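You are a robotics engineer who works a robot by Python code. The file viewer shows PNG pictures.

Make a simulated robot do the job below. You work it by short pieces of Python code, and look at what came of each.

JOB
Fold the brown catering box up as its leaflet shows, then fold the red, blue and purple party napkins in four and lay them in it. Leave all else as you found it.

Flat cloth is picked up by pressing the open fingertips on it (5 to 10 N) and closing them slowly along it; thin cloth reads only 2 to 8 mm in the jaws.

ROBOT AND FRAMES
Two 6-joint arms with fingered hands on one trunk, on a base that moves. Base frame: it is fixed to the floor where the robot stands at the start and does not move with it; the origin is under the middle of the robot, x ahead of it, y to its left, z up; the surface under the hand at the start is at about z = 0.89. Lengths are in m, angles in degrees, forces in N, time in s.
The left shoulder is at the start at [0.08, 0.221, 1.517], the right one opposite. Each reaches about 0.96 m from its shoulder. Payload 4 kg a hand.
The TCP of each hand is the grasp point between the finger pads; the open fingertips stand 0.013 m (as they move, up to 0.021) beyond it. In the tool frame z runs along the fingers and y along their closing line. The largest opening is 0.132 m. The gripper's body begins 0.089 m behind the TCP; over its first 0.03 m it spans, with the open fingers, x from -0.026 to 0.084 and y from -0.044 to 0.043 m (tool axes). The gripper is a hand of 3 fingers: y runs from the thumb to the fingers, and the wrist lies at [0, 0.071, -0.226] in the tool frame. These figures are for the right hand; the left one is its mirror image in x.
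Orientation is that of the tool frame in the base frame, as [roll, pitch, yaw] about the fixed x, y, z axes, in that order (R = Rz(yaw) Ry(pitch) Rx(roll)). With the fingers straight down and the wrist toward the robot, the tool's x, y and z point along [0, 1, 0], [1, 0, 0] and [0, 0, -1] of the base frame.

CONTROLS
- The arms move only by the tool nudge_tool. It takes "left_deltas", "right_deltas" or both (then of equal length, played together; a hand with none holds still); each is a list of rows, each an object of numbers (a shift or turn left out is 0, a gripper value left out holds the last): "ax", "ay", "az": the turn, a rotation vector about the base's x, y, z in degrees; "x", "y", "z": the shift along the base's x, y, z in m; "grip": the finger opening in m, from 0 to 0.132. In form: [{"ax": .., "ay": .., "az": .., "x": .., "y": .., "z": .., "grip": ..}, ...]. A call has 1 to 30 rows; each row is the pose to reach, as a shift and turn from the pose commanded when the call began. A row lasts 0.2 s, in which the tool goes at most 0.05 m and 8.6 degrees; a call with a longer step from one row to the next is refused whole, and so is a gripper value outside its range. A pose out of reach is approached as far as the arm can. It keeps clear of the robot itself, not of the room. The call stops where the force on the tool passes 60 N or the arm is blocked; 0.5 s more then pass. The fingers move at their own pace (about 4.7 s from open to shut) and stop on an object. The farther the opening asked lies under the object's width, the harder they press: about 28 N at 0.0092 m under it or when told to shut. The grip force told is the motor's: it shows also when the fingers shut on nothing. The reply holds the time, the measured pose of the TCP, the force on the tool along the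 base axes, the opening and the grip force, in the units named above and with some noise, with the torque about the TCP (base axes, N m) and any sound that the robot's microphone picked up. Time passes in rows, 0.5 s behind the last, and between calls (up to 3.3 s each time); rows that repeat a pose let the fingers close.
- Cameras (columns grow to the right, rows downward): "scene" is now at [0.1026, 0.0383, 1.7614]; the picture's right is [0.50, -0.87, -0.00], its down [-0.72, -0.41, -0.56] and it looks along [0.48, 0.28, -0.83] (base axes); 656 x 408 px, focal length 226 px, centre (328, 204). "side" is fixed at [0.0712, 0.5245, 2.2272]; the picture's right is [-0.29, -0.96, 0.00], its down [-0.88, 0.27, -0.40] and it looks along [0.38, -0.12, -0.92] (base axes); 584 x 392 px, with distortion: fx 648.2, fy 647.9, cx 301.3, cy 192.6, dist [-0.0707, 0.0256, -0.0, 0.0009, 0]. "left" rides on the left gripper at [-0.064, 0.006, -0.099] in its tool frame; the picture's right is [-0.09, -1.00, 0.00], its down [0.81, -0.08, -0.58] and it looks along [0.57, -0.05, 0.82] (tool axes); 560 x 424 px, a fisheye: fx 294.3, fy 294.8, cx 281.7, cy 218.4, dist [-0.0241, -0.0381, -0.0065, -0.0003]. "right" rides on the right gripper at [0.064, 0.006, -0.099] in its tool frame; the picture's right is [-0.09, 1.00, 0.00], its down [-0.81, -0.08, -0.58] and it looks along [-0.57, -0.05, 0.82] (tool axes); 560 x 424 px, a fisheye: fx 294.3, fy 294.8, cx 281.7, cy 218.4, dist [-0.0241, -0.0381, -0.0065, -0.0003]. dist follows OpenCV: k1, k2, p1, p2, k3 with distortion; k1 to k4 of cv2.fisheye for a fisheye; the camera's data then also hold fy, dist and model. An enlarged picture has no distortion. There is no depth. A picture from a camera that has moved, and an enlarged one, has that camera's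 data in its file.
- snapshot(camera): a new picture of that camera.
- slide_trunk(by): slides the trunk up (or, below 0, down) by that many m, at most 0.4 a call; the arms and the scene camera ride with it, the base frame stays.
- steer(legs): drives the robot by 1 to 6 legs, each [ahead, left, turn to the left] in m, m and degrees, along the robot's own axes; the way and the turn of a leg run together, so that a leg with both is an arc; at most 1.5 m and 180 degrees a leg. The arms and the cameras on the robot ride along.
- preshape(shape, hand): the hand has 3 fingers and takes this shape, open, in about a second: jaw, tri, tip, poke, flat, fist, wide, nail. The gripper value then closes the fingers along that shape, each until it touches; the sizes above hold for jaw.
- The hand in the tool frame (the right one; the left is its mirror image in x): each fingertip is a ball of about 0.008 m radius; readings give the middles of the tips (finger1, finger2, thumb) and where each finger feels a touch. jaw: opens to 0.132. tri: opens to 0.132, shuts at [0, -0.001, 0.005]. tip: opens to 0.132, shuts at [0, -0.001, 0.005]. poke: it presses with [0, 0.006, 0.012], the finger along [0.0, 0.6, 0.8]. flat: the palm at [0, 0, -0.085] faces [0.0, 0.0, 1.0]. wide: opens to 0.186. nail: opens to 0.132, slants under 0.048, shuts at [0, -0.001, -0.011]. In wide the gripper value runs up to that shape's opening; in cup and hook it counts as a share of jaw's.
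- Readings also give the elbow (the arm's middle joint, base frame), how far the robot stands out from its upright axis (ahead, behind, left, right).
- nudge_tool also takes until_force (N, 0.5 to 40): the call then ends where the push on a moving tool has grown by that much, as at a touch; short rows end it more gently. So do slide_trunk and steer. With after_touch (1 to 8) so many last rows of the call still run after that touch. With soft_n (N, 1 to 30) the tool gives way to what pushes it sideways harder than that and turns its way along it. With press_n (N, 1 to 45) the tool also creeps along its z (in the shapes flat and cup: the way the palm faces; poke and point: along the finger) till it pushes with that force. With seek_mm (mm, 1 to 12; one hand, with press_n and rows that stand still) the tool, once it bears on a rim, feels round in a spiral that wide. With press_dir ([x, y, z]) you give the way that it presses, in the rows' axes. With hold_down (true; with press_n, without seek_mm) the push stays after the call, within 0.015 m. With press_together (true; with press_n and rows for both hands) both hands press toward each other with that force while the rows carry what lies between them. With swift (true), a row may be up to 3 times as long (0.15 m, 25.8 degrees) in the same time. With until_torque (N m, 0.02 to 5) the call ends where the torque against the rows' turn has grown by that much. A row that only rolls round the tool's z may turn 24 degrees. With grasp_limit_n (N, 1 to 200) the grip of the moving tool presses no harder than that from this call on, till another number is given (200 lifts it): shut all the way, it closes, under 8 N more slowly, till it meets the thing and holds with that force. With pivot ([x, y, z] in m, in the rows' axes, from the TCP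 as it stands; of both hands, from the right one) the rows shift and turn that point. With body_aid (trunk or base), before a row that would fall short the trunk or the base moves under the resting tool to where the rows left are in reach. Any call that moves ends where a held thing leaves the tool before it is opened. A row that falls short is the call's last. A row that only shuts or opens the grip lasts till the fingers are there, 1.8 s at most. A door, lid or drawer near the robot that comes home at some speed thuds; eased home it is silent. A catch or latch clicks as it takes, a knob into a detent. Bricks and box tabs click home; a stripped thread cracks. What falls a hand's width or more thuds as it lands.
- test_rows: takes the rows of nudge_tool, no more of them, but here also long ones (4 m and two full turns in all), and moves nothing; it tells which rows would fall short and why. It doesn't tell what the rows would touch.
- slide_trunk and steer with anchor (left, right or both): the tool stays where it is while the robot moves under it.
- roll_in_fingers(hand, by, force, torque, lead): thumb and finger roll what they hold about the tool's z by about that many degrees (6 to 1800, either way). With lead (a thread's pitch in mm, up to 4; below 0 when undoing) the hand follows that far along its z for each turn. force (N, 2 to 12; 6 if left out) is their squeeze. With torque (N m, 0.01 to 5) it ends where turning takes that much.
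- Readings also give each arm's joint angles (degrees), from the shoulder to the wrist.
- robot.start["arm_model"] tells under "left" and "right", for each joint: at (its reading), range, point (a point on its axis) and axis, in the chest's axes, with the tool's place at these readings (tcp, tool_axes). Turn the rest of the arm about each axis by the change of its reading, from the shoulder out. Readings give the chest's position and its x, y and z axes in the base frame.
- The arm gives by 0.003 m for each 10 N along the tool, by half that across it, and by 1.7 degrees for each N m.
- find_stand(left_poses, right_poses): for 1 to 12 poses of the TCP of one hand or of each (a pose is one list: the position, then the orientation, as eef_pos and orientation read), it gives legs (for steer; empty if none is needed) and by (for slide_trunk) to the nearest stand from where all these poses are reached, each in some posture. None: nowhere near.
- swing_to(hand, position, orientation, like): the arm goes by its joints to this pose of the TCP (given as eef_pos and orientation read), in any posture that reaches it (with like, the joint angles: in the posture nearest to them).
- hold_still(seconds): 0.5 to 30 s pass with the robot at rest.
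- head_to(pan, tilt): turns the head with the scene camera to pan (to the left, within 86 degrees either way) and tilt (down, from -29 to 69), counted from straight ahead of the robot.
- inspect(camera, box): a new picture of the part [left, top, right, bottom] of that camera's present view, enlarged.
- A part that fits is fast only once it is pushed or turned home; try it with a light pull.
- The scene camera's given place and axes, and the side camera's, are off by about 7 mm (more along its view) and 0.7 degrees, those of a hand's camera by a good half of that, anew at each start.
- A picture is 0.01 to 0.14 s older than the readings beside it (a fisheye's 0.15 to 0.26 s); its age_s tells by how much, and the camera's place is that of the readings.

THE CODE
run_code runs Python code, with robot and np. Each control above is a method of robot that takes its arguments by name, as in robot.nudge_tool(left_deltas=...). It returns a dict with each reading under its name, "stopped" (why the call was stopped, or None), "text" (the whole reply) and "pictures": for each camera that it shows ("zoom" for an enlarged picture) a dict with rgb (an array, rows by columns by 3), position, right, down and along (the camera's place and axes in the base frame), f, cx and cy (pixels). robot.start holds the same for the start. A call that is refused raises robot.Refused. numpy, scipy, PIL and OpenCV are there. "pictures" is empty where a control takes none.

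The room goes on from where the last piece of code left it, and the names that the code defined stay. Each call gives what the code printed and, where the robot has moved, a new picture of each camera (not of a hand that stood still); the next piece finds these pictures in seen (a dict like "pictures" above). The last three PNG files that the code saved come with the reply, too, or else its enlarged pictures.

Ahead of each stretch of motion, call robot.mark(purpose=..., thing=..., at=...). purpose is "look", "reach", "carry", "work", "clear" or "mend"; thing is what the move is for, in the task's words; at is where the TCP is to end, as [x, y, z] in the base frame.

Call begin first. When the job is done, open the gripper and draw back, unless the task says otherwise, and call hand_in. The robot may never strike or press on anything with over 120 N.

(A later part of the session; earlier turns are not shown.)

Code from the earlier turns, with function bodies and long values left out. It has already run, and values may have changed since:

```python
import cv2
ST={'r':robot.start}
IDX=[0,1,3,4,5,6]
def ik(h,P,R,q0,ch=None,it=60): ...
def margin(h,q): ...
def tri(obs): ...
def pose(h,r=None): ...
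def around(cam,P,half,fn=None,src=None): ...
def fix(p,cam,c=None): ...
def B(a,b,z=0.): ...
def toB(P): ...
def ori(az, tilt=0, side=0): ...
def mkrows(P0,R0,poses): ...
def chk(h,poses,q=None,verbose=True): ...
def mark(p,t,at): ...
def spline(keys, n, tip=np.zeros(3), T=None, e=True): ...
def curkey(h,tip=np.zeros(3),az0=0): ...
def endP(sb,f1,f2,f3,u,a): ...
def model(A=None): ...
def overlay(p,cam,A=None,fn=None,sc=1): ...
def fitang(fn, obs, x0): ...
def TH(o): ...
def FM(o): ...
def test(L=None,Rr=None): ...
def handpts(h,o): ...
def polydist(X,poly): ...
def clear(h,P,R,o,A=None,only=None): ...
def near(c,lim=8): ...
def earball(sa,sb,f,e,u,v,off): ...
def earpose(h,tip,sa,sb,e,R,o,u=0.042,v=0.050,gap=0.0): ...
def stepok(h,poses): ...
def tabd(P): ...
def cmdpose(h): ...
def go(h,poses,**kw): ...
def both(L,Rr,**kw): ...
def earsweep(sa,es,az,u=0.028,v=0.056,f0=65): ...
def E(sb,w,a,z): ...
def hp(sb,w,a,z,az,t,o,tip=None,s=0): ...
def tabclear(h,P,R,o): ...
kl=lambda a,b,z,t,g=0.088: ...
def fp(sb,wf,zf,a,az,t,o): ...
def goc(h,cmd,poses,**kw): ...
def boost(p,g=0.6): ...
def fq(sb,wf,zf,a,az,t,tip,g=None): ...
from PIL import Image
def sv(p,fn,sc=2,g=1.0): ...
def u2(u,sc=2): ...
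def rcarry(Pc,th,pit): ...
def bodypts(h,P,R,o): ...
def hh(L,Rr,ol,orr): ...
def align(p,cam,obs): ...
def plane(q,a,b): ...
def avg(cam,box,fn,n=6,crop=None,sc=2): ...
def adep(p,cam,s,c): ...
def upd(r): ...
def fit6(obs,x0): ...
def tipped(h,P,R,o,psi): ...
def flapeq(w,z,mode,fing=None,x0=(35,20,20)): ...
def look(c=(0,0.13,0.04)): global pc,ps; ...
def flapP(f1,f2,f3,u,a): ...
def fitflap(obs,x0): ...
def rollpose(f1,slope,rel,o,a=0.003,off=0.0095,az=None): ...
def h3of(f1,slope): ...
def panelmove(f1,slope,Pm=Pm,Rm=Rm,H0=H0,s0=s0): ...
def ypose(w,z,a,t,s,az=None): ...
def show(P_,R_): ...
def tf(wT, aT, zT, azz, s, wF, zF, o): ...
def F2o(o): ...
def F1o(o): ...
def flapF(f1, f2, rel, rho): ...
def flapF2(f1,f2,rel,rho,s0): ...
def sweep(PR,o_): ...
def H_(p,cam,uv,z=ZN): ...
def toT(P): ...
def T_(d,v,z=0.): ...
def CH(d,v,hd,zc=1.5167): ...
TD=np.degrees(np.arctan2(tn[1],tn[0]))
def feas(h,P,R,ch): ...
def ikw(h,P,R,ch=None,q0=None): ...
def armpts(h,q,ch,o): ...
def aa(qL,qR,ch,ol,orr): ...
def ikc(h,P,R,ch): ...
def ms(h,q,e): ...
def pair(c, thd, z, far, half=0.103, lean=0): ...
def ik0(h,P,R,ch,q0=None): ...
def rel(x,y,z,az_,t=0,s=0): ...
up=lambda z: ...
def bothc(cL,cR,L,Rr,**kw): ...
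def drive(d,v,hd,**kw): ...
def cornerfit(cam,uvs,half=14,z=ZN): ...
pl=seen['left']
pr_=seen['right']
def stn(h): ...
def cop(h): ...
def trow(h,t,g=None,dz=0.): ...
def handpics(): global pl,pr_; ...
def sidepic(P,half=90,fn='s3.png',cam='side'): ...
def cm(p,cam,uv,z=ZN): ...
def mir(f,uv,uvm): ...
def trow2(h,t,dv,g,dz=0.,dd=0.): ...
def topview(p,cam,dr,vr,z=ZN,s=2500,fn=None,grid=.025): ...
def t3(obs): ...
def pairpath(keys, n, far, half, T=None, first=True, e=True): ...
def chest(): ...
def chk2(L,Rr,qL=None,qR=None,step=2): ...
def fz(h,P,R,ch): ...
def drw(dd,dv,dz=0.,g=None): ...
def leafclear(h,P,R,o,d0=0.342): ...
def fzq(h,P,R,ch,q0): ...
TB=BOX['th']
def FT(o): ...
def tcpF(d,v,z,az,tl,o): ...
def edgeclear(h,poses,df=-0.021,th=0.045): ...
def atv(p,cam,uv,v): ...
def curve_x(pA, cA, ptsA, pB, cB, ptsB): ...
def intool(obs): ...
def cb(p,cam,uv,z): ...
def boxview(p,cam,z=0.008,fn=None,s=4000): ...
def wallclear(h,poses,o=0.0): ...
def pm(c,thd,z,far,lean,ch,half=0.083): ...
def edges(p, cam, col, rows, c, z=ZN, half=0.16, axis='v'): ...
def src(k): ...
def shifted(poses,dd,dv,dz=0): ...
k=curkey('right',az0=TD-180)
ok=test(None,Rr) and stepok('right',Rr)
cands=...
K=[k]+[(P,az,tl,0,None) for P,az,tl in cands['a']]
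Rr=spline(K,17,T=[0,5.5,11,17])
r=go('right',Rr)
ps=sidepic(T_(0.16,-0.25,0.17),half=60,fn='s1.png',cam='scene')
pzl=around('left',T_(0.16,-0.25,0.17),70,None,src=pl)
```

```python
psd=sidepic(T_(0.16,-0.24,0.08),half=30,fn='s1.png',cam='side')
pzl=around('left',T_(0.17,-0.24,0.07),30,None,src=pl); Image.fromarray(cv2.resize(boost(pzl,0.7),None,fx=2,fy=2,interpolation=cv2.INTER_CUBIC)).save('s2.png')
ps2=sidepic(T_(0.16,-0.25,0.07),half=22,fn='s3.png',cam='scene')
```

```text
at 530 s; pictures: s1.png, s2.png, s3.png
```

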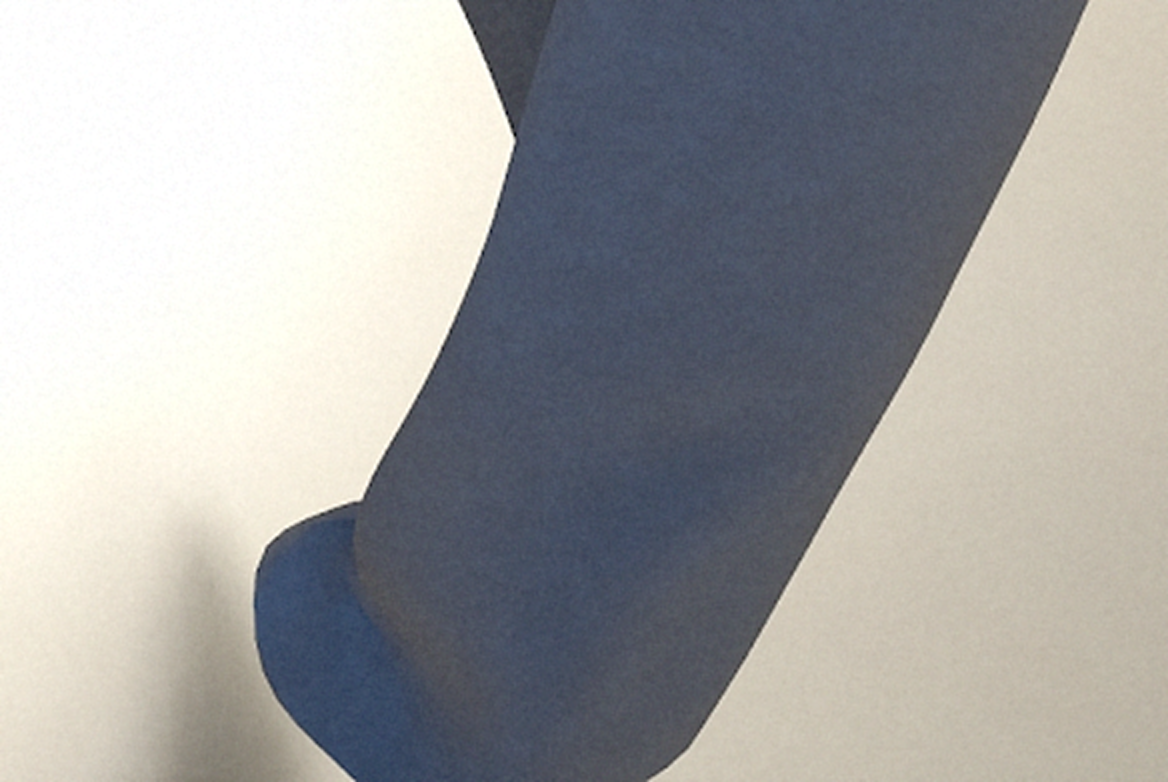

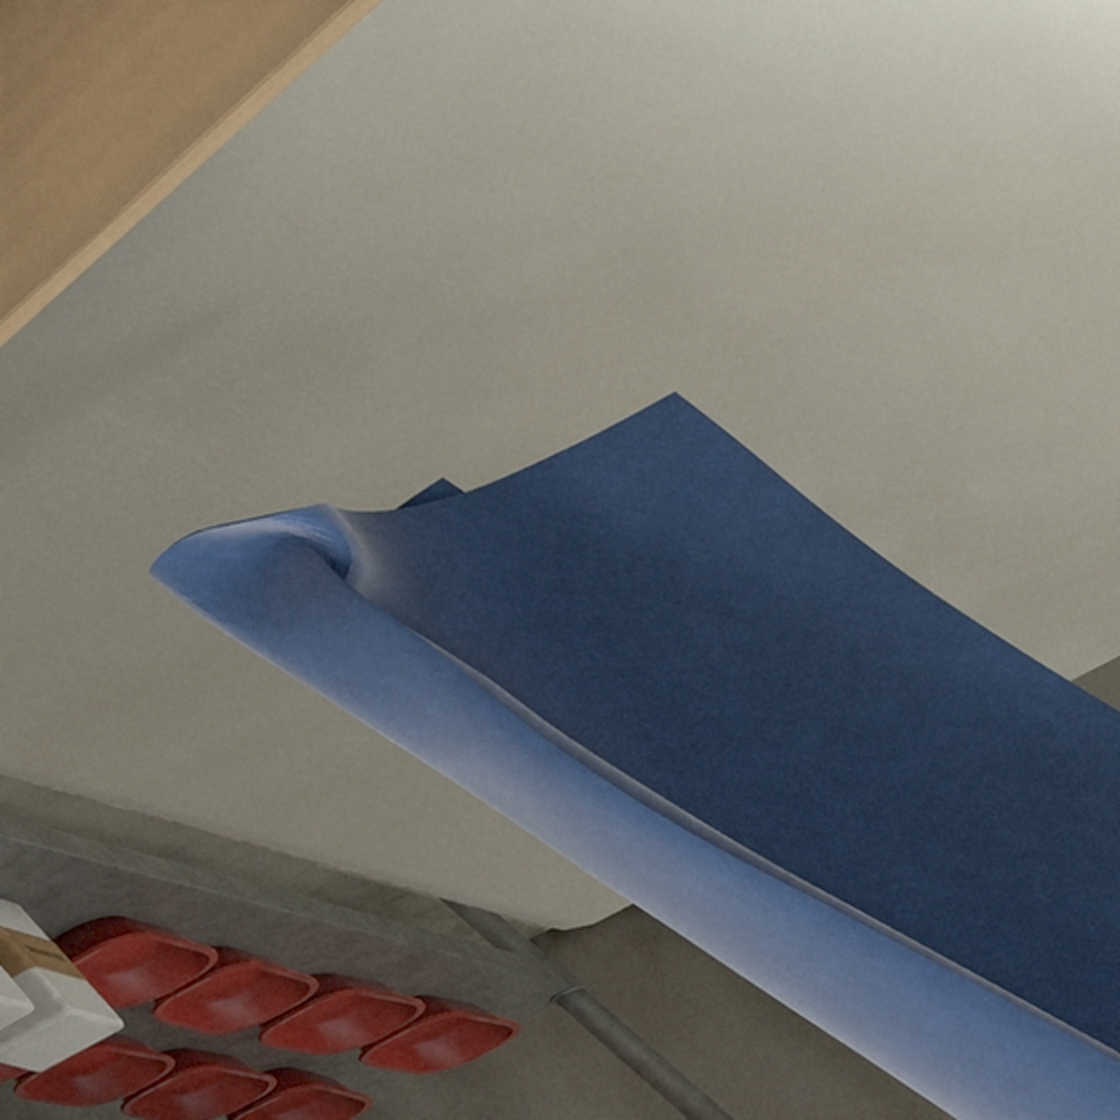

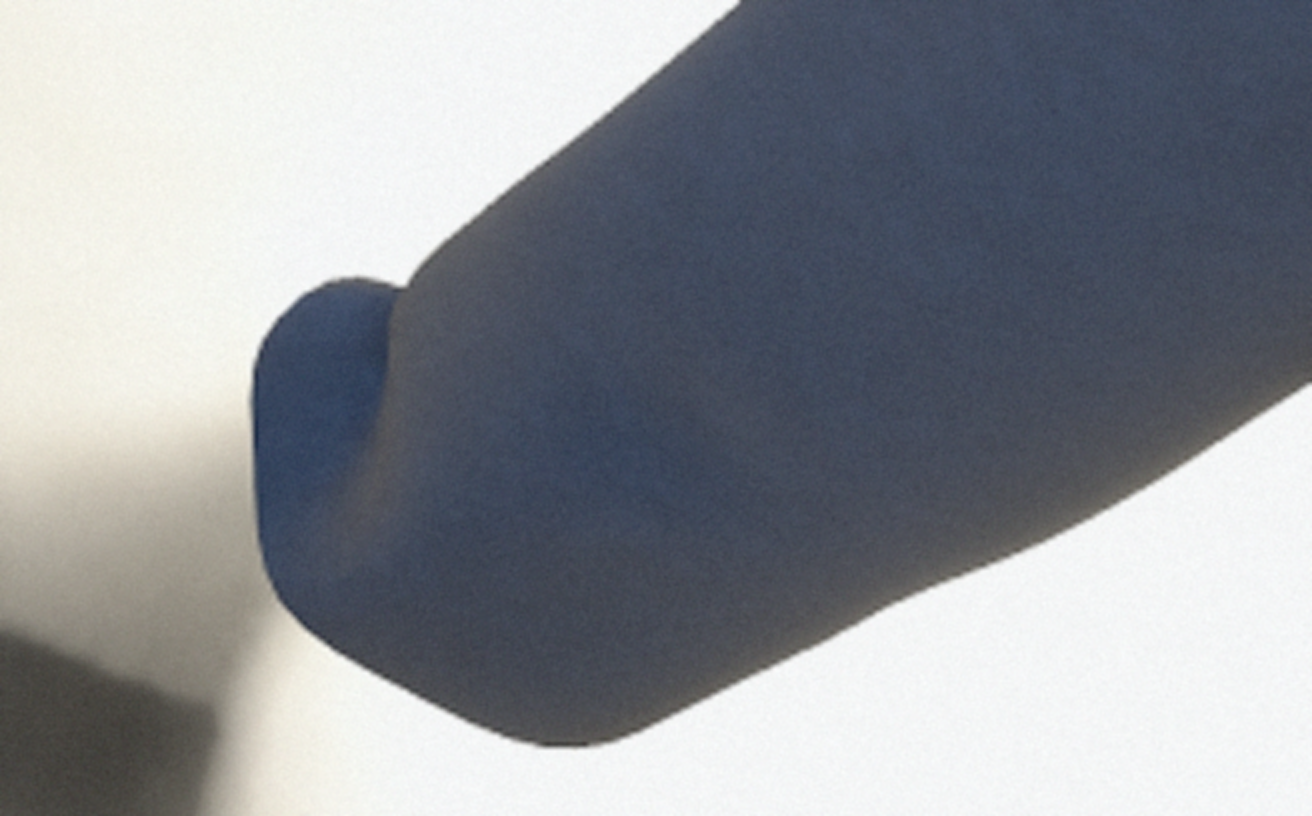

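```python
P,R=pose('right')
def intool(obs):
    X=tri([(fix(p,c),u2(uv)) for p,c,uv in obs]); return (1000*R.T@(X-P)).round(0).tolist(),t3(obs)[1]
print('hem corner top layer',intool([(pzl,'left',(675,393)),(pr_,'right',(472,114))]))
print('hem corner 2',intool([(pzl,'left',(442,479)),(pr_,'right',(472,114))]))
print('fold corner',intool([(pzl,'left',(150,570)),(ps2,'scene',(270,590))]))
print('fold corner',intool([(pzl,'left',(150,570)),(psd,'side',(256,600))]))
print('pucker',intool([(pzl,'left',(325,505)),(psd,'side',(350,503)),(ps2,'scene',(360,278))]))
print('top fold corner',intool([(ps,'scene',(803,123)),(pr_,'right',(455,520))]))
print('top hem corner a',intool([(ps,'scene',(1132,309)),(pr_,'right',(525,208))]))
print(R.round(2))
```

```text
hem corner top layer ([55.0, -42.0, 226.0], [[-4.2, 3.2], [-1.7, -0.8]])
hem corner 2 ([40.0, -24.0, 234.0], [[97.9, -46.8], [33.6, 18.9]])
fold corner ([-50.0, 11.0, 234.0], [[-0.5, 0.4], [3.1, -2.0]])
fold corner ([-60.0, -16.0, 215.0], [[76.2, -5.3], [0.7, 125.3]])
pucker ([-28.0, -22.0, 222.0], [[3.4, 4.7], [-43.0, 21.8], [41.2, 14.1]])
top fold corner ([-25.0, -35.0, -10.0], [[11.2, 47.3], [-47.7, 12.9]])
top hem corner a ([46.0, 2.0, -3.0], [[1.1, 1.2], [-1.7, 0.5]])
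[[ 0.65 -0.76 -0.  ]
 [-0.76 -0.65 -0.  ]
 [-0.    0.   -1.  ]]
at 530 s; pictures: none, as the robot has not moved
```

```python
k=curkey('right',az0=TD-150); print((1000*toB(k[0])).round(0)); AZ=TB-90
K=[k,(B(-0.002,-0.20,0.313),TB-136,0,0,None),(B(0.0,-0.10,0.32),TB-119,0,0,None),(B(0.0,-0.054,0.312),TB-106,0,0,None),(B(0.0,-0.046,0.268),TB-92,0,0,None)]
Rr=spline(K,20,T=[0,6,11.5,15.5,20])
print(test(None,Rr),stepok('right',Rr)); Q=chk('right',Rr); print([round(margin('right',q)) for q in Q])
print([(1000*toB(p[0])).round(0)[1:].tolist() for p in Rr])
K2=[(Rr[-1][0],TB-92,0,0,None),(B(0.0,-0.041,0.250),AZ,-1,0,None),(B(0.0,-0.010,0.234),AZ,-8,0,None),(B(0.0,0.030,0.204),AZ,-13,0,None),(B(0.0,0.068,0.160),AZ,-13,0,None),(B(0.0,0.090,0.128),AZ,-8,0,None)]
R2=spline(K2,16,T=[0,2,5,9,13,16],e=False); Q2=chk('right',R2,Q[-1]); print([round(margin('right',q)) for q in Q2])
print(test(None,Rr[1::2]+R2))
qL=np.array(ST['r']['left_joint angles'],float); print([aa(qL,q,chest(),0.03,0.0) for q in Q2[::3]])
```

```text
[ -66. -292.  290.]
right max step [0.025 4.111] 20
True True
right bad [] min margin 6.7 end [ -10.   21.   98.   42. -108.  114.]
[15, 15, 15, 14, 14, 13, 13, 12, 12, 11, 10, 10, 9, 9, 8, 7, 7, 7, 7, 7]
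[[-285.0, 292.0], [-276.0, 296.0], [-264.0, 299.0], [-251.0, 303.0], [-235.0, 307.0], [-217.0, 311.0], [-197.0, 313.0], [-174.0, 316.0], [-149.0, 318.0], [-124.0, 319.0], [-103.0, 320.0], [-84.0, 319.0], [-68.0, 317.0], [-56.0, 314.0], [-52.0, 309.0], [-49.0, 302.0], [-48.0, 293.0], [-47.0, 283.0], [-46.0, 275.0], [-46.0, 268.0]]
right bad [] min margin 7.2 end [-29.  24.  71.  30. -83. 112.]
[7, 8, 9, 9, 10, 12, 13, 14, 16, 18, 20, 23, 25, 27, 30, 32]
True
[(228, 'th2.0', 'th2.0'), (200, 'th2.0', 'th2.0'), (163, 'th2.0', 'th2.6'), (126, 'th2.0', 'palm'), (94, 'th2.0', 'palm'), (85, 'th2.0', 'palm')]
at 530 s; pictures: scene, side
```

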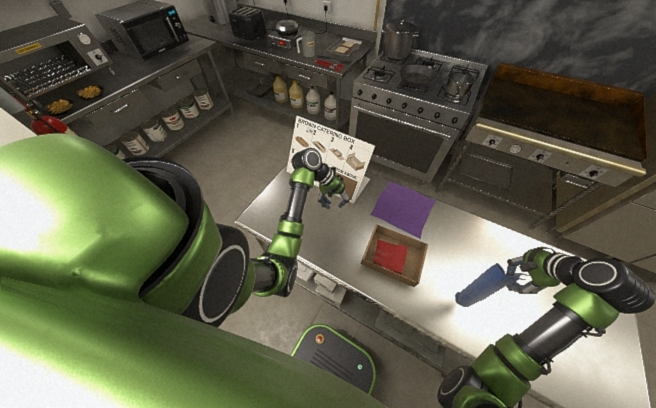

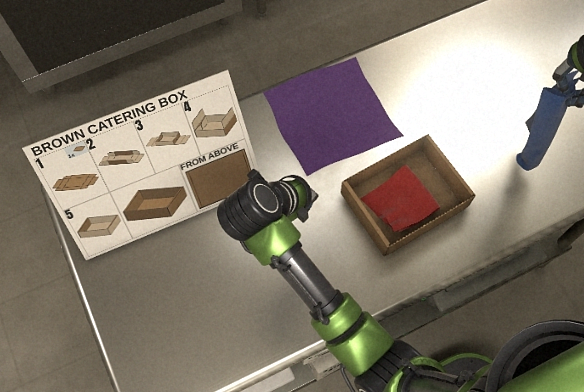

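```python
mark('carry','blue napkin',Rr[-1][0])
r=go('right',Rr,grasp_limit_n=5); stn('right'); print(r['right_fingertips'])
handpics()
ps=sidepic(B(0,-0.03,0.1),half=60,fn='s1.png',cam='scene')
pzl=around('left',B(0,-0.04,0.10),90,None,src=pl); Image.fromarray(cv2.resize(boost(pzl,0.7),None,fx=2,fy=2,interpolation=cv2.INTER_CUBIC)).save('s3.png')
```

```text
right t 534.6 None tcp [202.    1.3 267.7] tips [[214.3, -3.9, 262.0], [191.2, -5.6, 261.8], [201.5, 8.9, 262.8]] 
     touch [] F [ 0.6 -0.3 -0.1] open 0.0 gf 4.6
[[0.0119, 0.006, 0.0057], [-0.0113, 0.0062, 0.0059], [0.0, -0.0076, 0.0049]]
at 535 s; pictures: scene, right, side, s2.png, s1.png, s3.png
```

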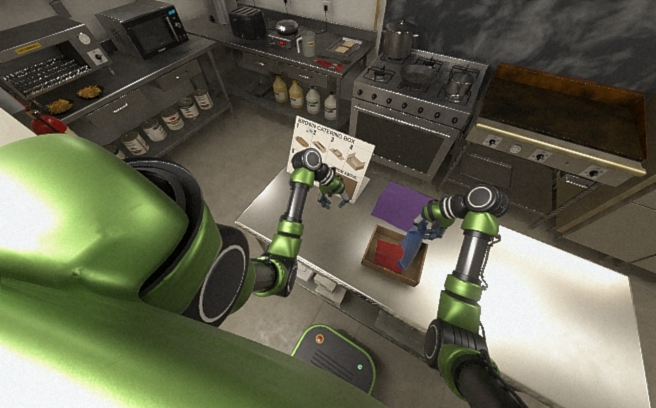

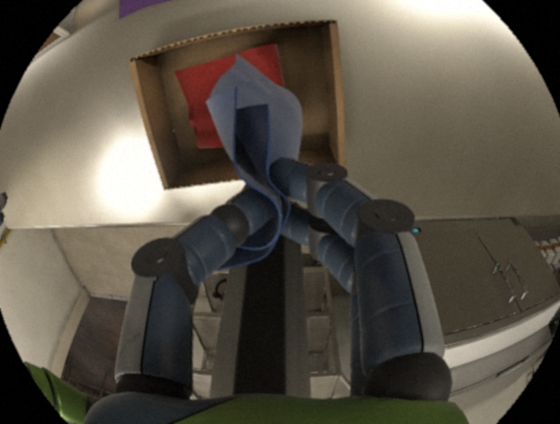

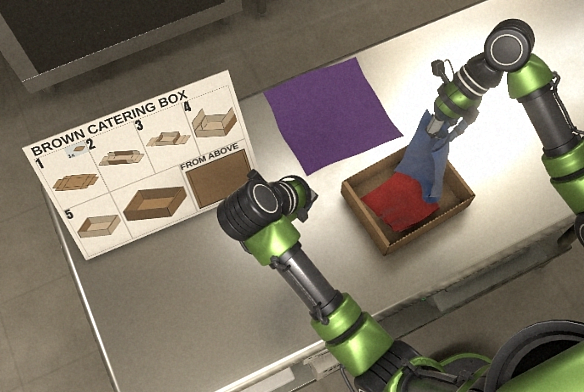

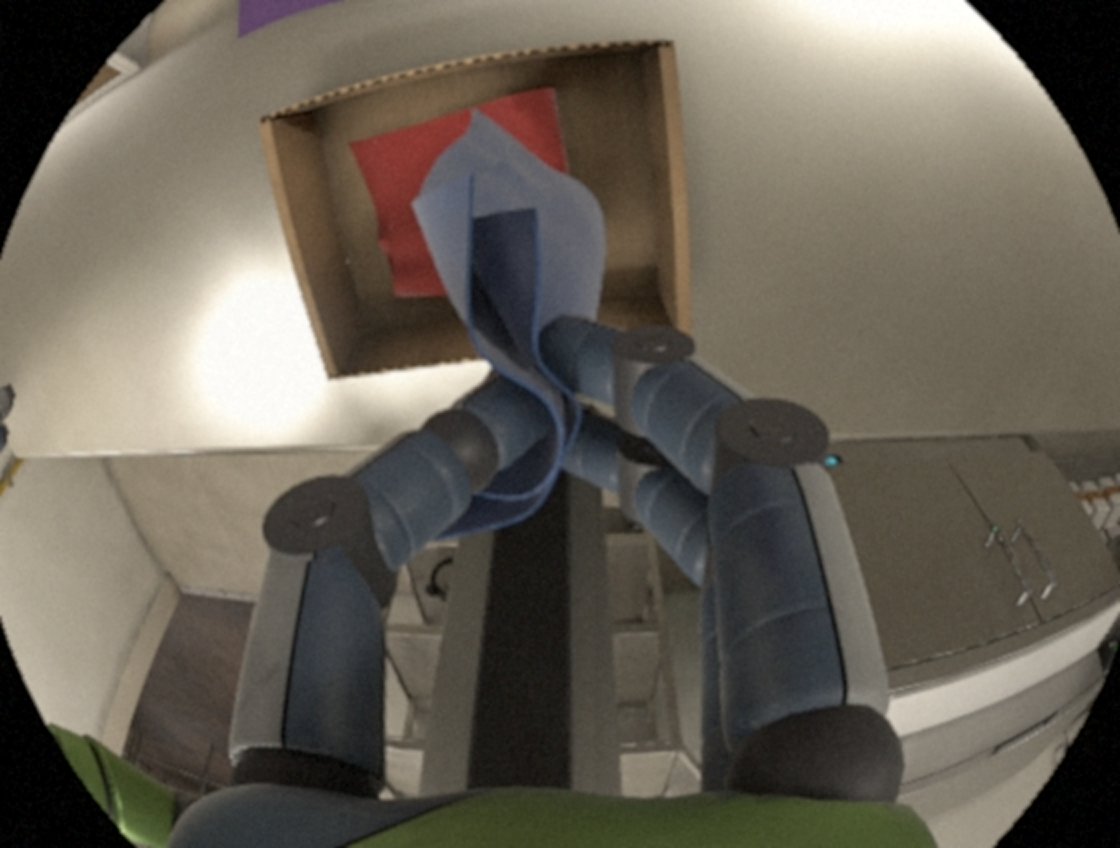

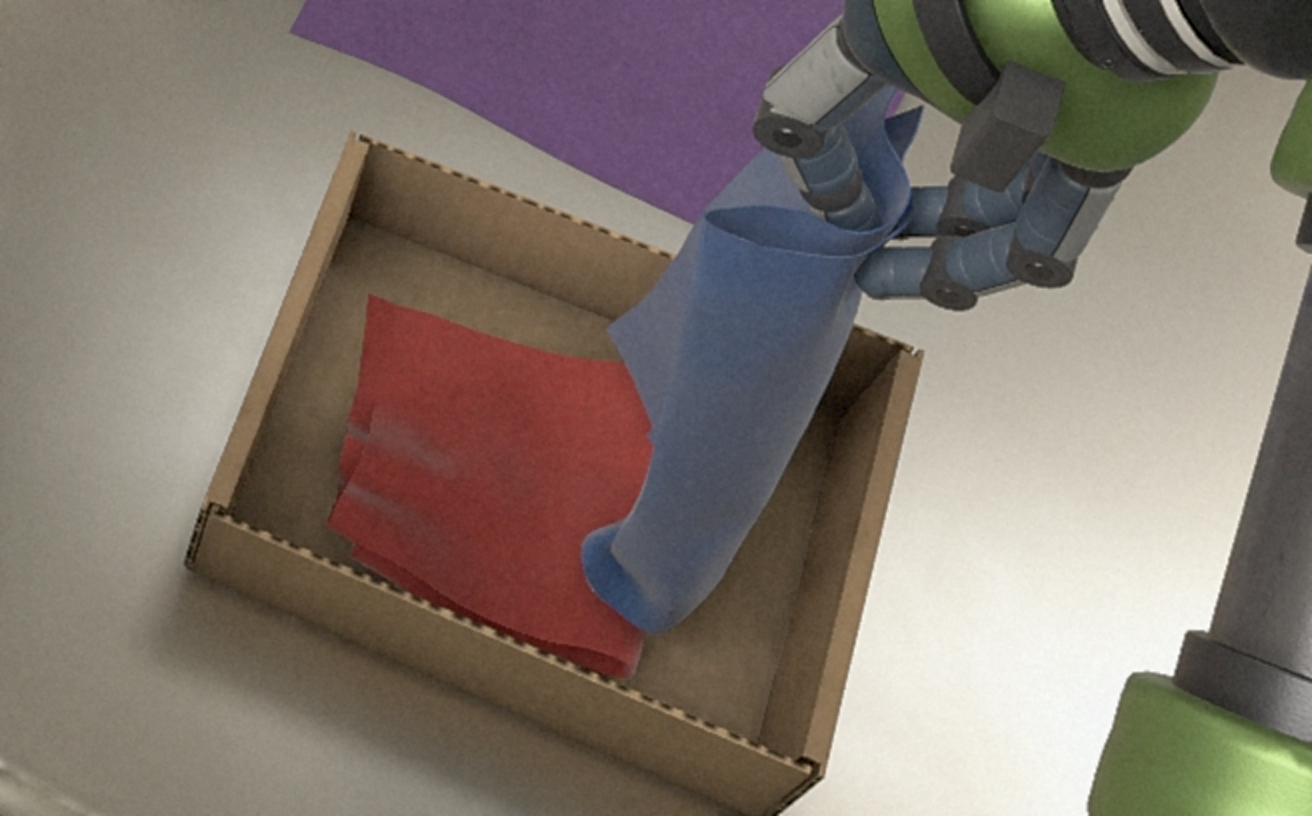

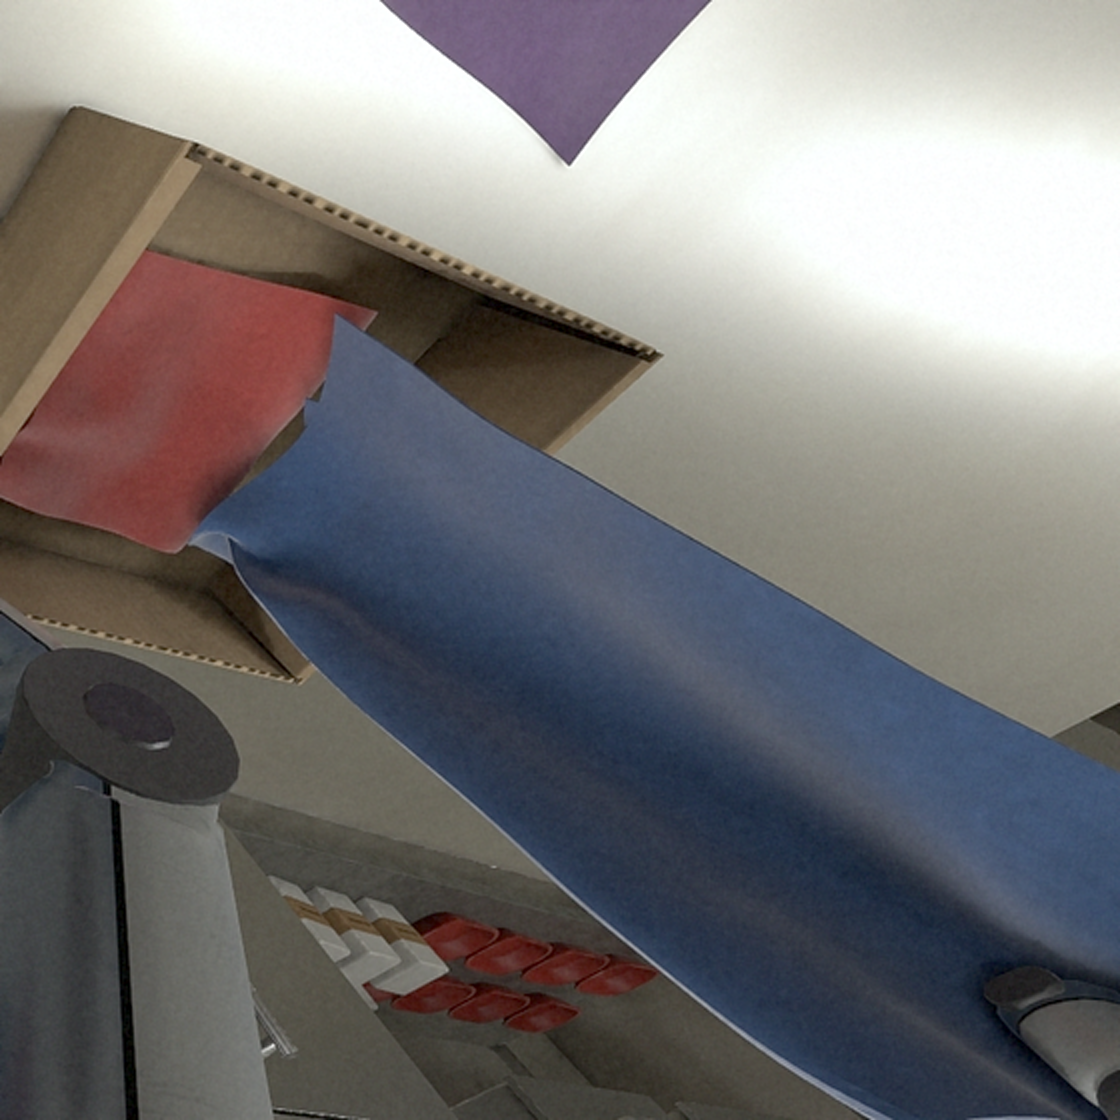

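```python
k=curkey('right',az0=TD-100)
K2=[k,(B(0.0,-0.033,0.254),AZ,-2,0,None),(B(0.0,-0.002,0.237),AZ,-8,0,None),(B(0.0,0.037,0.206),AZ,-13,0,None),(B(0.0,0.073,0.162),AZ,-13,0,None),(B(0.0,0.094,0.130),AZ,-8,0,None)]
R2=spline(K2,16,T=[0,2,5,9,13,16],e=False)
assert test(None,R2) and stepok('right',R2)
mark('work','blue napkin',R2[-1][0])
r=go('right',R2); stn('right')
handpics(); boxview(pr_,'right',fn='s1.png',z=0.016)
ps=sidepic(B(0,0.0,0.05),half=55,fn='s3.png',cam='scene')
```

```text
right max step [0.015 2.354] 16
  right t 539.2 None tcp [187.1 140.2 130.5] tips [[199.7, 134.7, 125.7], [176.6, 132.1, 125.5], [186.5, 147.0, 124.6]] 
     touch [] F [ 0.4 -0.5  0.3] open 0.0 gf 4.8
at 539 s; pictures: scene, right, side, s2.png, s1.png, s3.png
```

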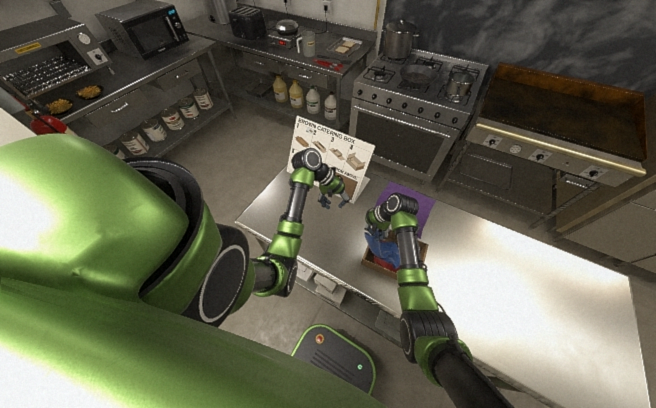

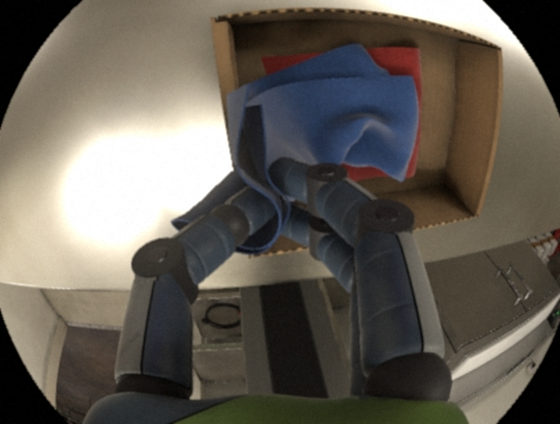

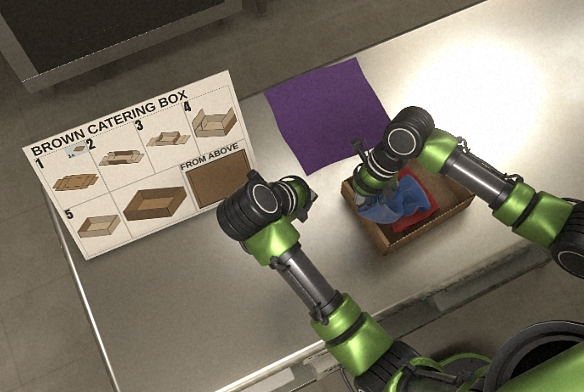

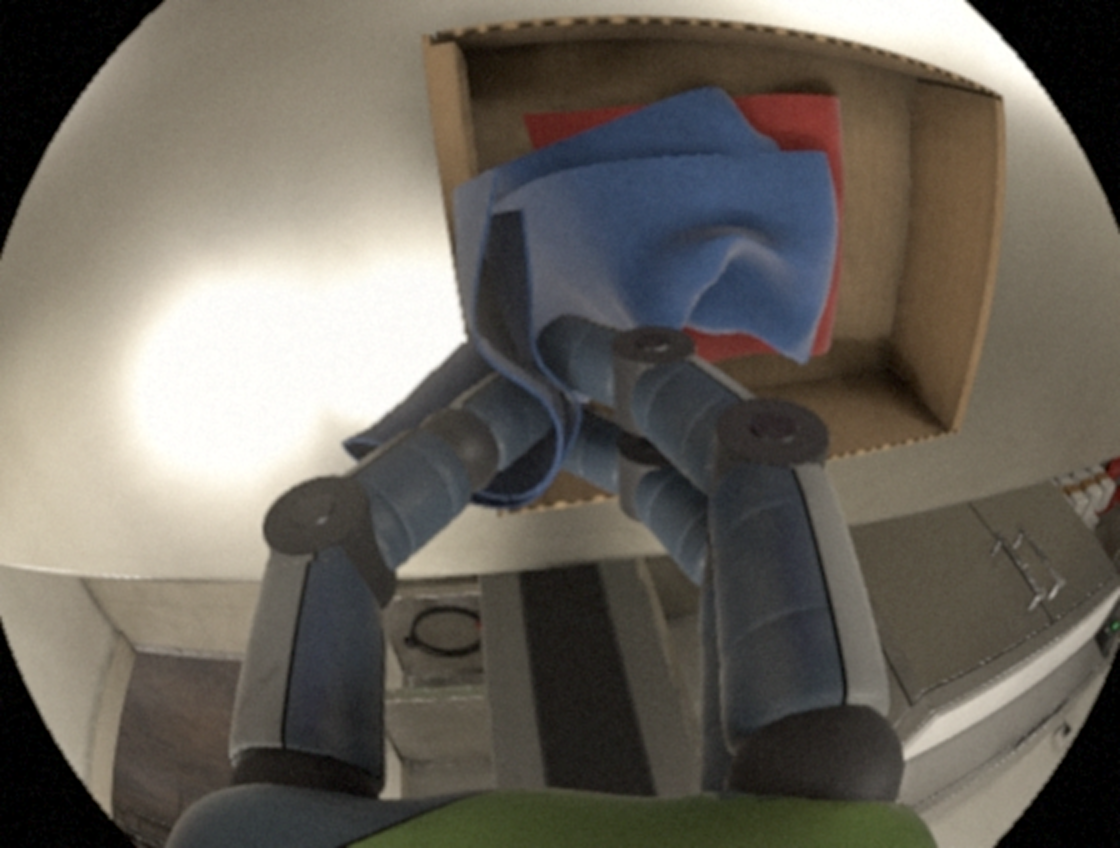

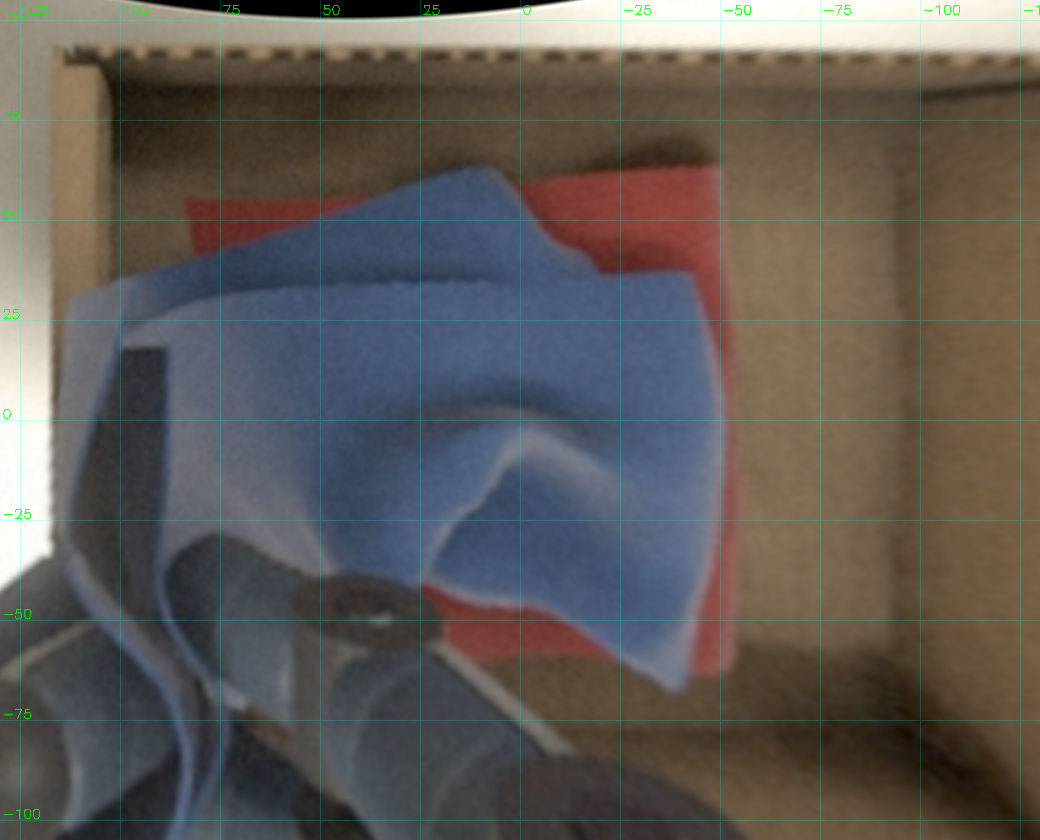

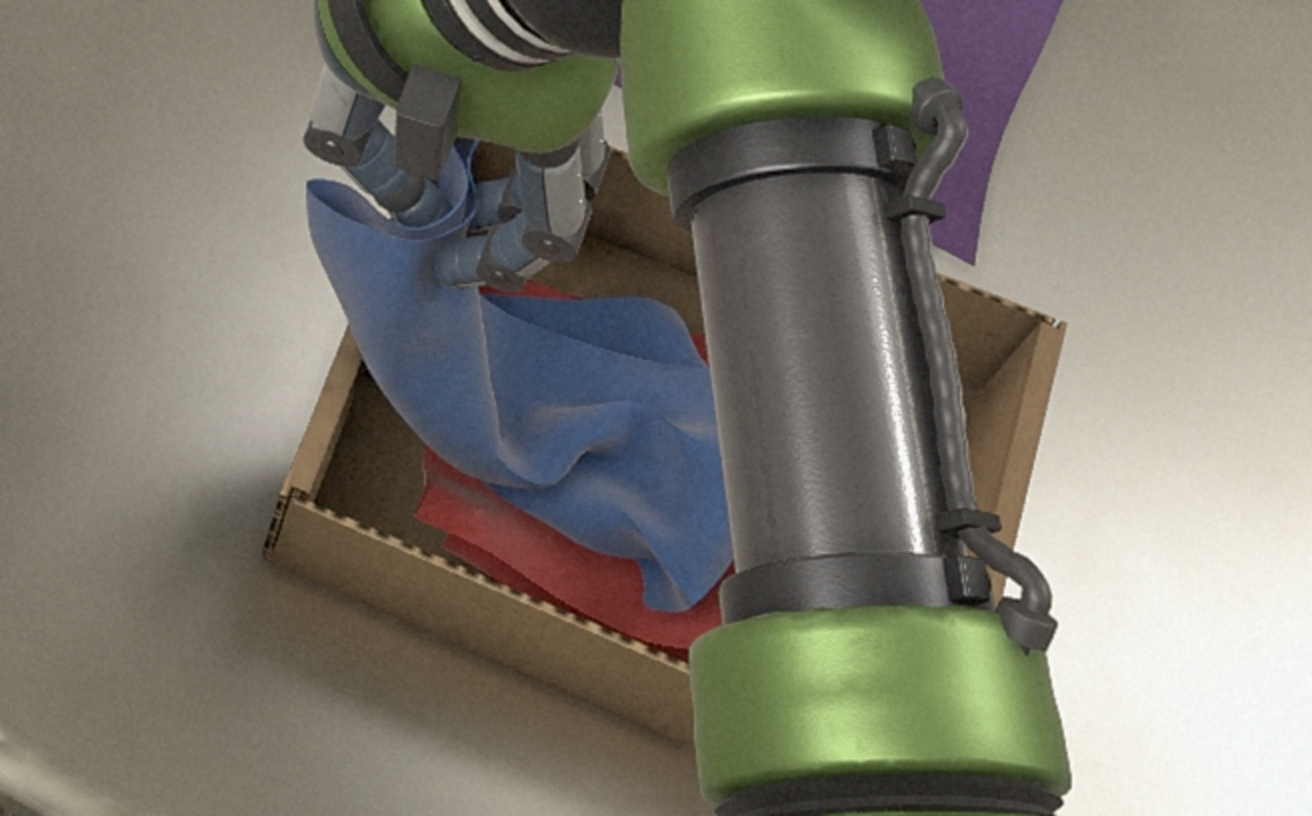

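```python
psd=sidepic(B(0,0.02,0.03),half=62,fn='s1.png',cam='side')
pzl=around('left',B(0,0.04,0.06),110,None,src=pl); Image.fromarray(cv2.resize(boost(pzl,0.7),None,fx=2,fy=2,interpolation=cv2.INTER_CUBIC)).save('s2.png')
pz=robot.inspect(camera='right',box=[220,20,440,220])['pictures']['zoom']
Image.fromarray(cv2.resize(boost(pz,0.7),None,fx=2,fy=2,interpolation=cv2.INTER_CUBIC)).save('s3.png')
```

```text
at 539 s; pictures: s1.png, s2.png, s3.png
```

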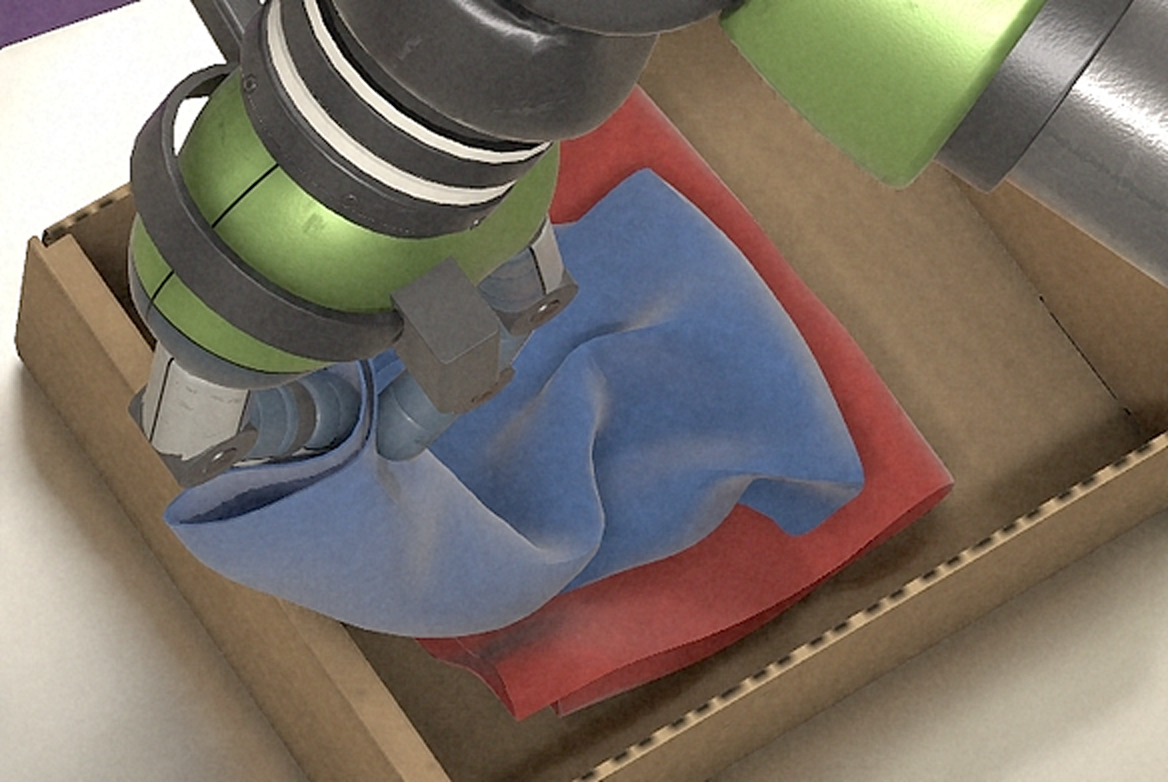

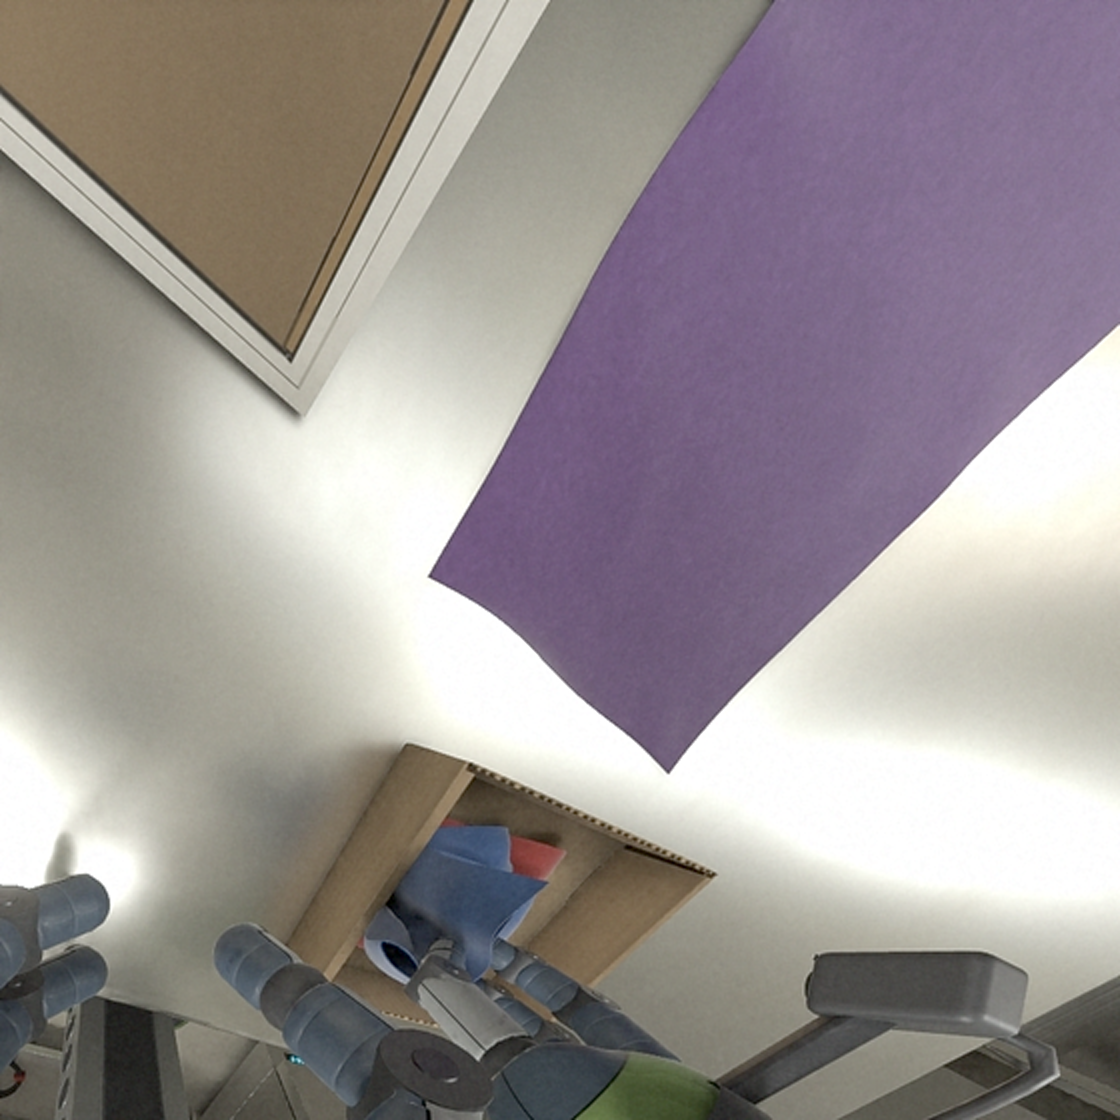

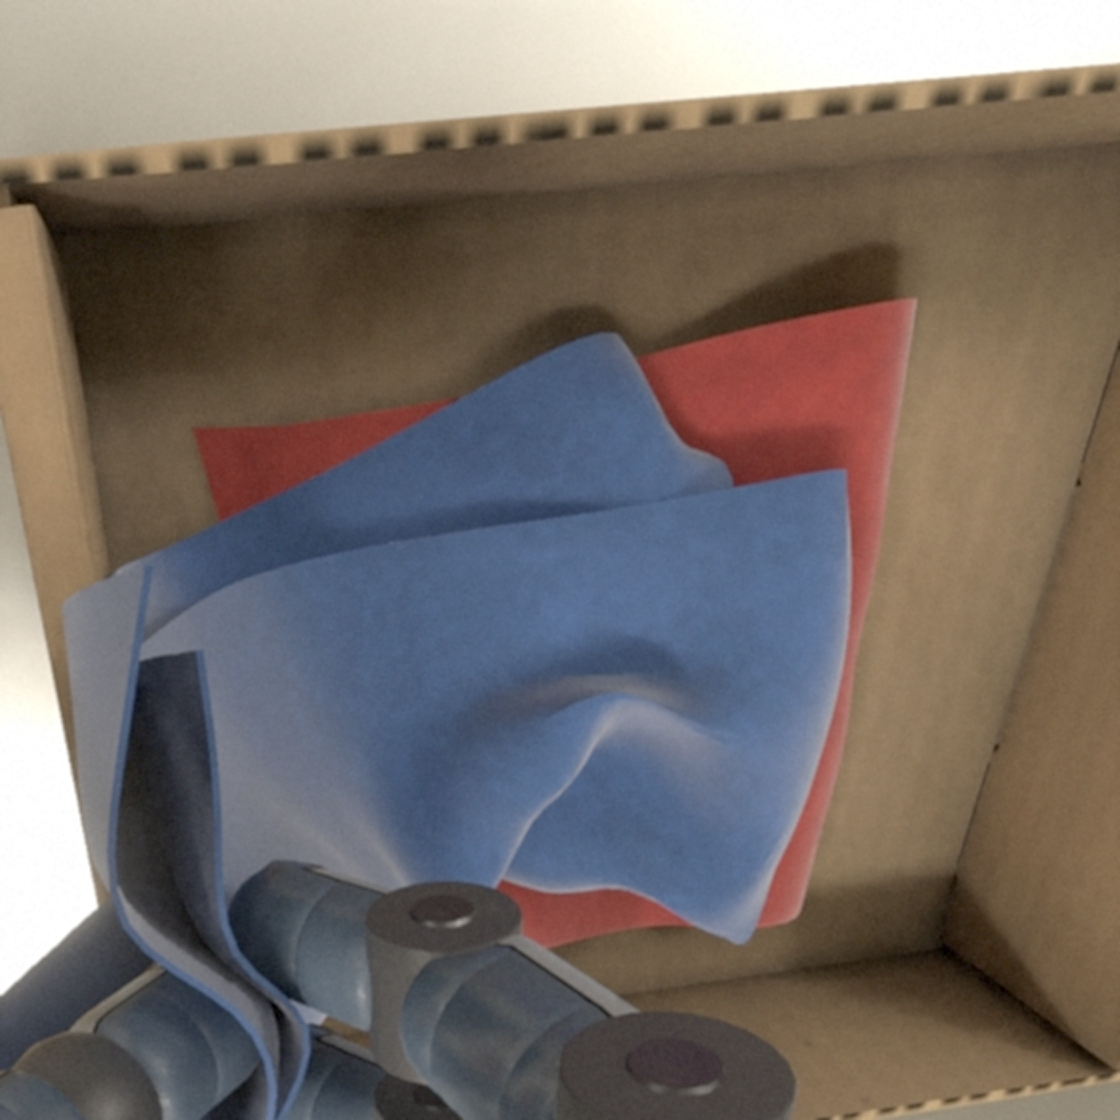

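```python
q0=np.array(ST['r']['right_joint angles'],float); ch=chest()
for name,seq in (('T',[(0.07,0.175,-8),(0.03,0.225,-4),(-0.01,0.27,0),(-0.03,0.305,15),(-0.05,0.31,35),(-0.07,0.30,55),(-0.08,0.29,70),(-0.08,0.23,70),(0.0,0.18,65),(0.06,0.13,45),(0.05,0.12,25)]),):
    q=q0; out=[]
    for b,z,tl in seq:
        q,e=ik('right',B(0,b,z),ori(AZ,tl),q,ch,200); out.append(ms('right',q,e).strip()+str(q[IDX].round(0).astype(int).tolist()))
    print(name,*out,sep='\n  ')
for VG_ in (-0.31,-0.35,-0.39):
    q=q0; out=[]
    for P,R in [(B(0,-0.03,0.31),ori(TB-100)),(T_(0.16,-0.25,0.30),ori(TD-148)),(T_(0.04,VG_,0.28),ori(TD-175,-5)),(T_(-0.05,VG_,0.25),ori(TD-180,-15)),(T_(-0.05,VG_,0.19),ori(TD-180,-15)),(T_(0.03,VG_,0.17),ori(TD-180,-15)),(T_(0.11,VG_,0.12),ori(TD-180,-10)),(T_(0.05,VG_,0.09),ori(TD-180,10)),(T_(-0.02,VG_,0.03),ori(TD-180,40))]:
        q,e=ik('right',P,R,q,ch,200); out.append(ms('right',q,e).strip()+str(q[IDX].round(0).astype(int).tolist()))
    print(VG_,*out,sep='\n  ')
print(ST['r']['text'][-600:])
```

```text
T
  23[-27, 23, 81, 30, -91, 115]
  15[-21, 22, 90, 35, -100, 115]
  8[-14, 22, 97, 42, -107, 116]
  7[-6, 22, 99, 59, -107, 116]
  10[4, 20, 92, 80, -105, 110]
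  9[10, 20, 79, 98, -105, 101]
  6[12, 22, 64, 110, -109, 93]
  2[12, 26, 48, 105, -112, 80]
  11[3, 24, 45, 101, -104, 72]
  26[-6, 20, 56, 85, -88, 77]
  30[-11, 18, 69, 65, -84, 90]
-0.31
  7[-12, 23, 103, 40, -108, 126]
  14[19, 11, 119, 31, -101, 143]
  14[31, -2, 133, 20, -100, 153]
  10[36, -11, 137, 15, -104, 151]
  17[36, -15, 129, 14, -93, 148]
  17[27, -6, 117, 11, -89, 154]
  15[23, 1, 101, 12, -75, 156]
  37[35, -18, 110, 34, -53, 133]
  36[70, -26, 90, 89, -68, 66]
-0.35
  7[-12, 23, 103, 40, -108, 126]
  14[19, 11, 119, 31, -101, 143]
  13[37, 1, 129, 23, -102, 149]
  8[42, -7, 133, 17, -106, 146]
  19[42, -11, 126, 17, -95, 142]
  22[33, -3, 114, 13, -90, 149]
  21[29, 4, 98, 14, -75, 151]
  40[42, -14, 107, 37, -58, 128]
  33[74, -21, 87, 87, -72, 68]
-0.39
  7[-12, 23, 103, 40, -108, 126]
  14[19, 11, 119, 31, -101, 143]
  12[42, 5, 125, 25, -103, 145]
  7[47, -3, 129, 19, -107, 141]
  17[47, -7, 122, 18, -97, 138]
  24[38, 1, 110, 15, -91, 144]
  25[33, 7, 94, 17, -76, 146]
  44[47, -10, 103, 40, -61, 123]
  30[77, -15, 83, 85, -74, 70]
ht_opening: 0.0
right_grasp_force: 4.8
right_shape: jaw
right_fingertips: [[0.0119, 0.006, 0.0057], [-0.0113, 0.0062, 0.0059], [0.0, -0.0076, 0.0049]]
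right_joint angles: [-29.4, 23.5, 0.0, 73.0, 29.2, -83.4, 113.4]
right_elbow: [0.257, -0.029, 1.255]
right joints allow a turn about the tool's z of: [50.0, -70.0]
trunk travel left (down, up): [-0.836, 0.004]
robot x, y, heading: [0.0025, 0.0635, 8.4]
stands out: [0.63, 0.29, 0.41, 0.32]
chest position: [0.0036, 0.0675, 1.5832]
chest axes: [[0.9892, 0.1466, -0.0025], [-0.1466, 0.9892, -0.001], [0.0024, 0.0013, 1.0]]
head pan, tilt: [30.0, 55.7]
at 539 s; pictures: none, as the robot has not moved
```

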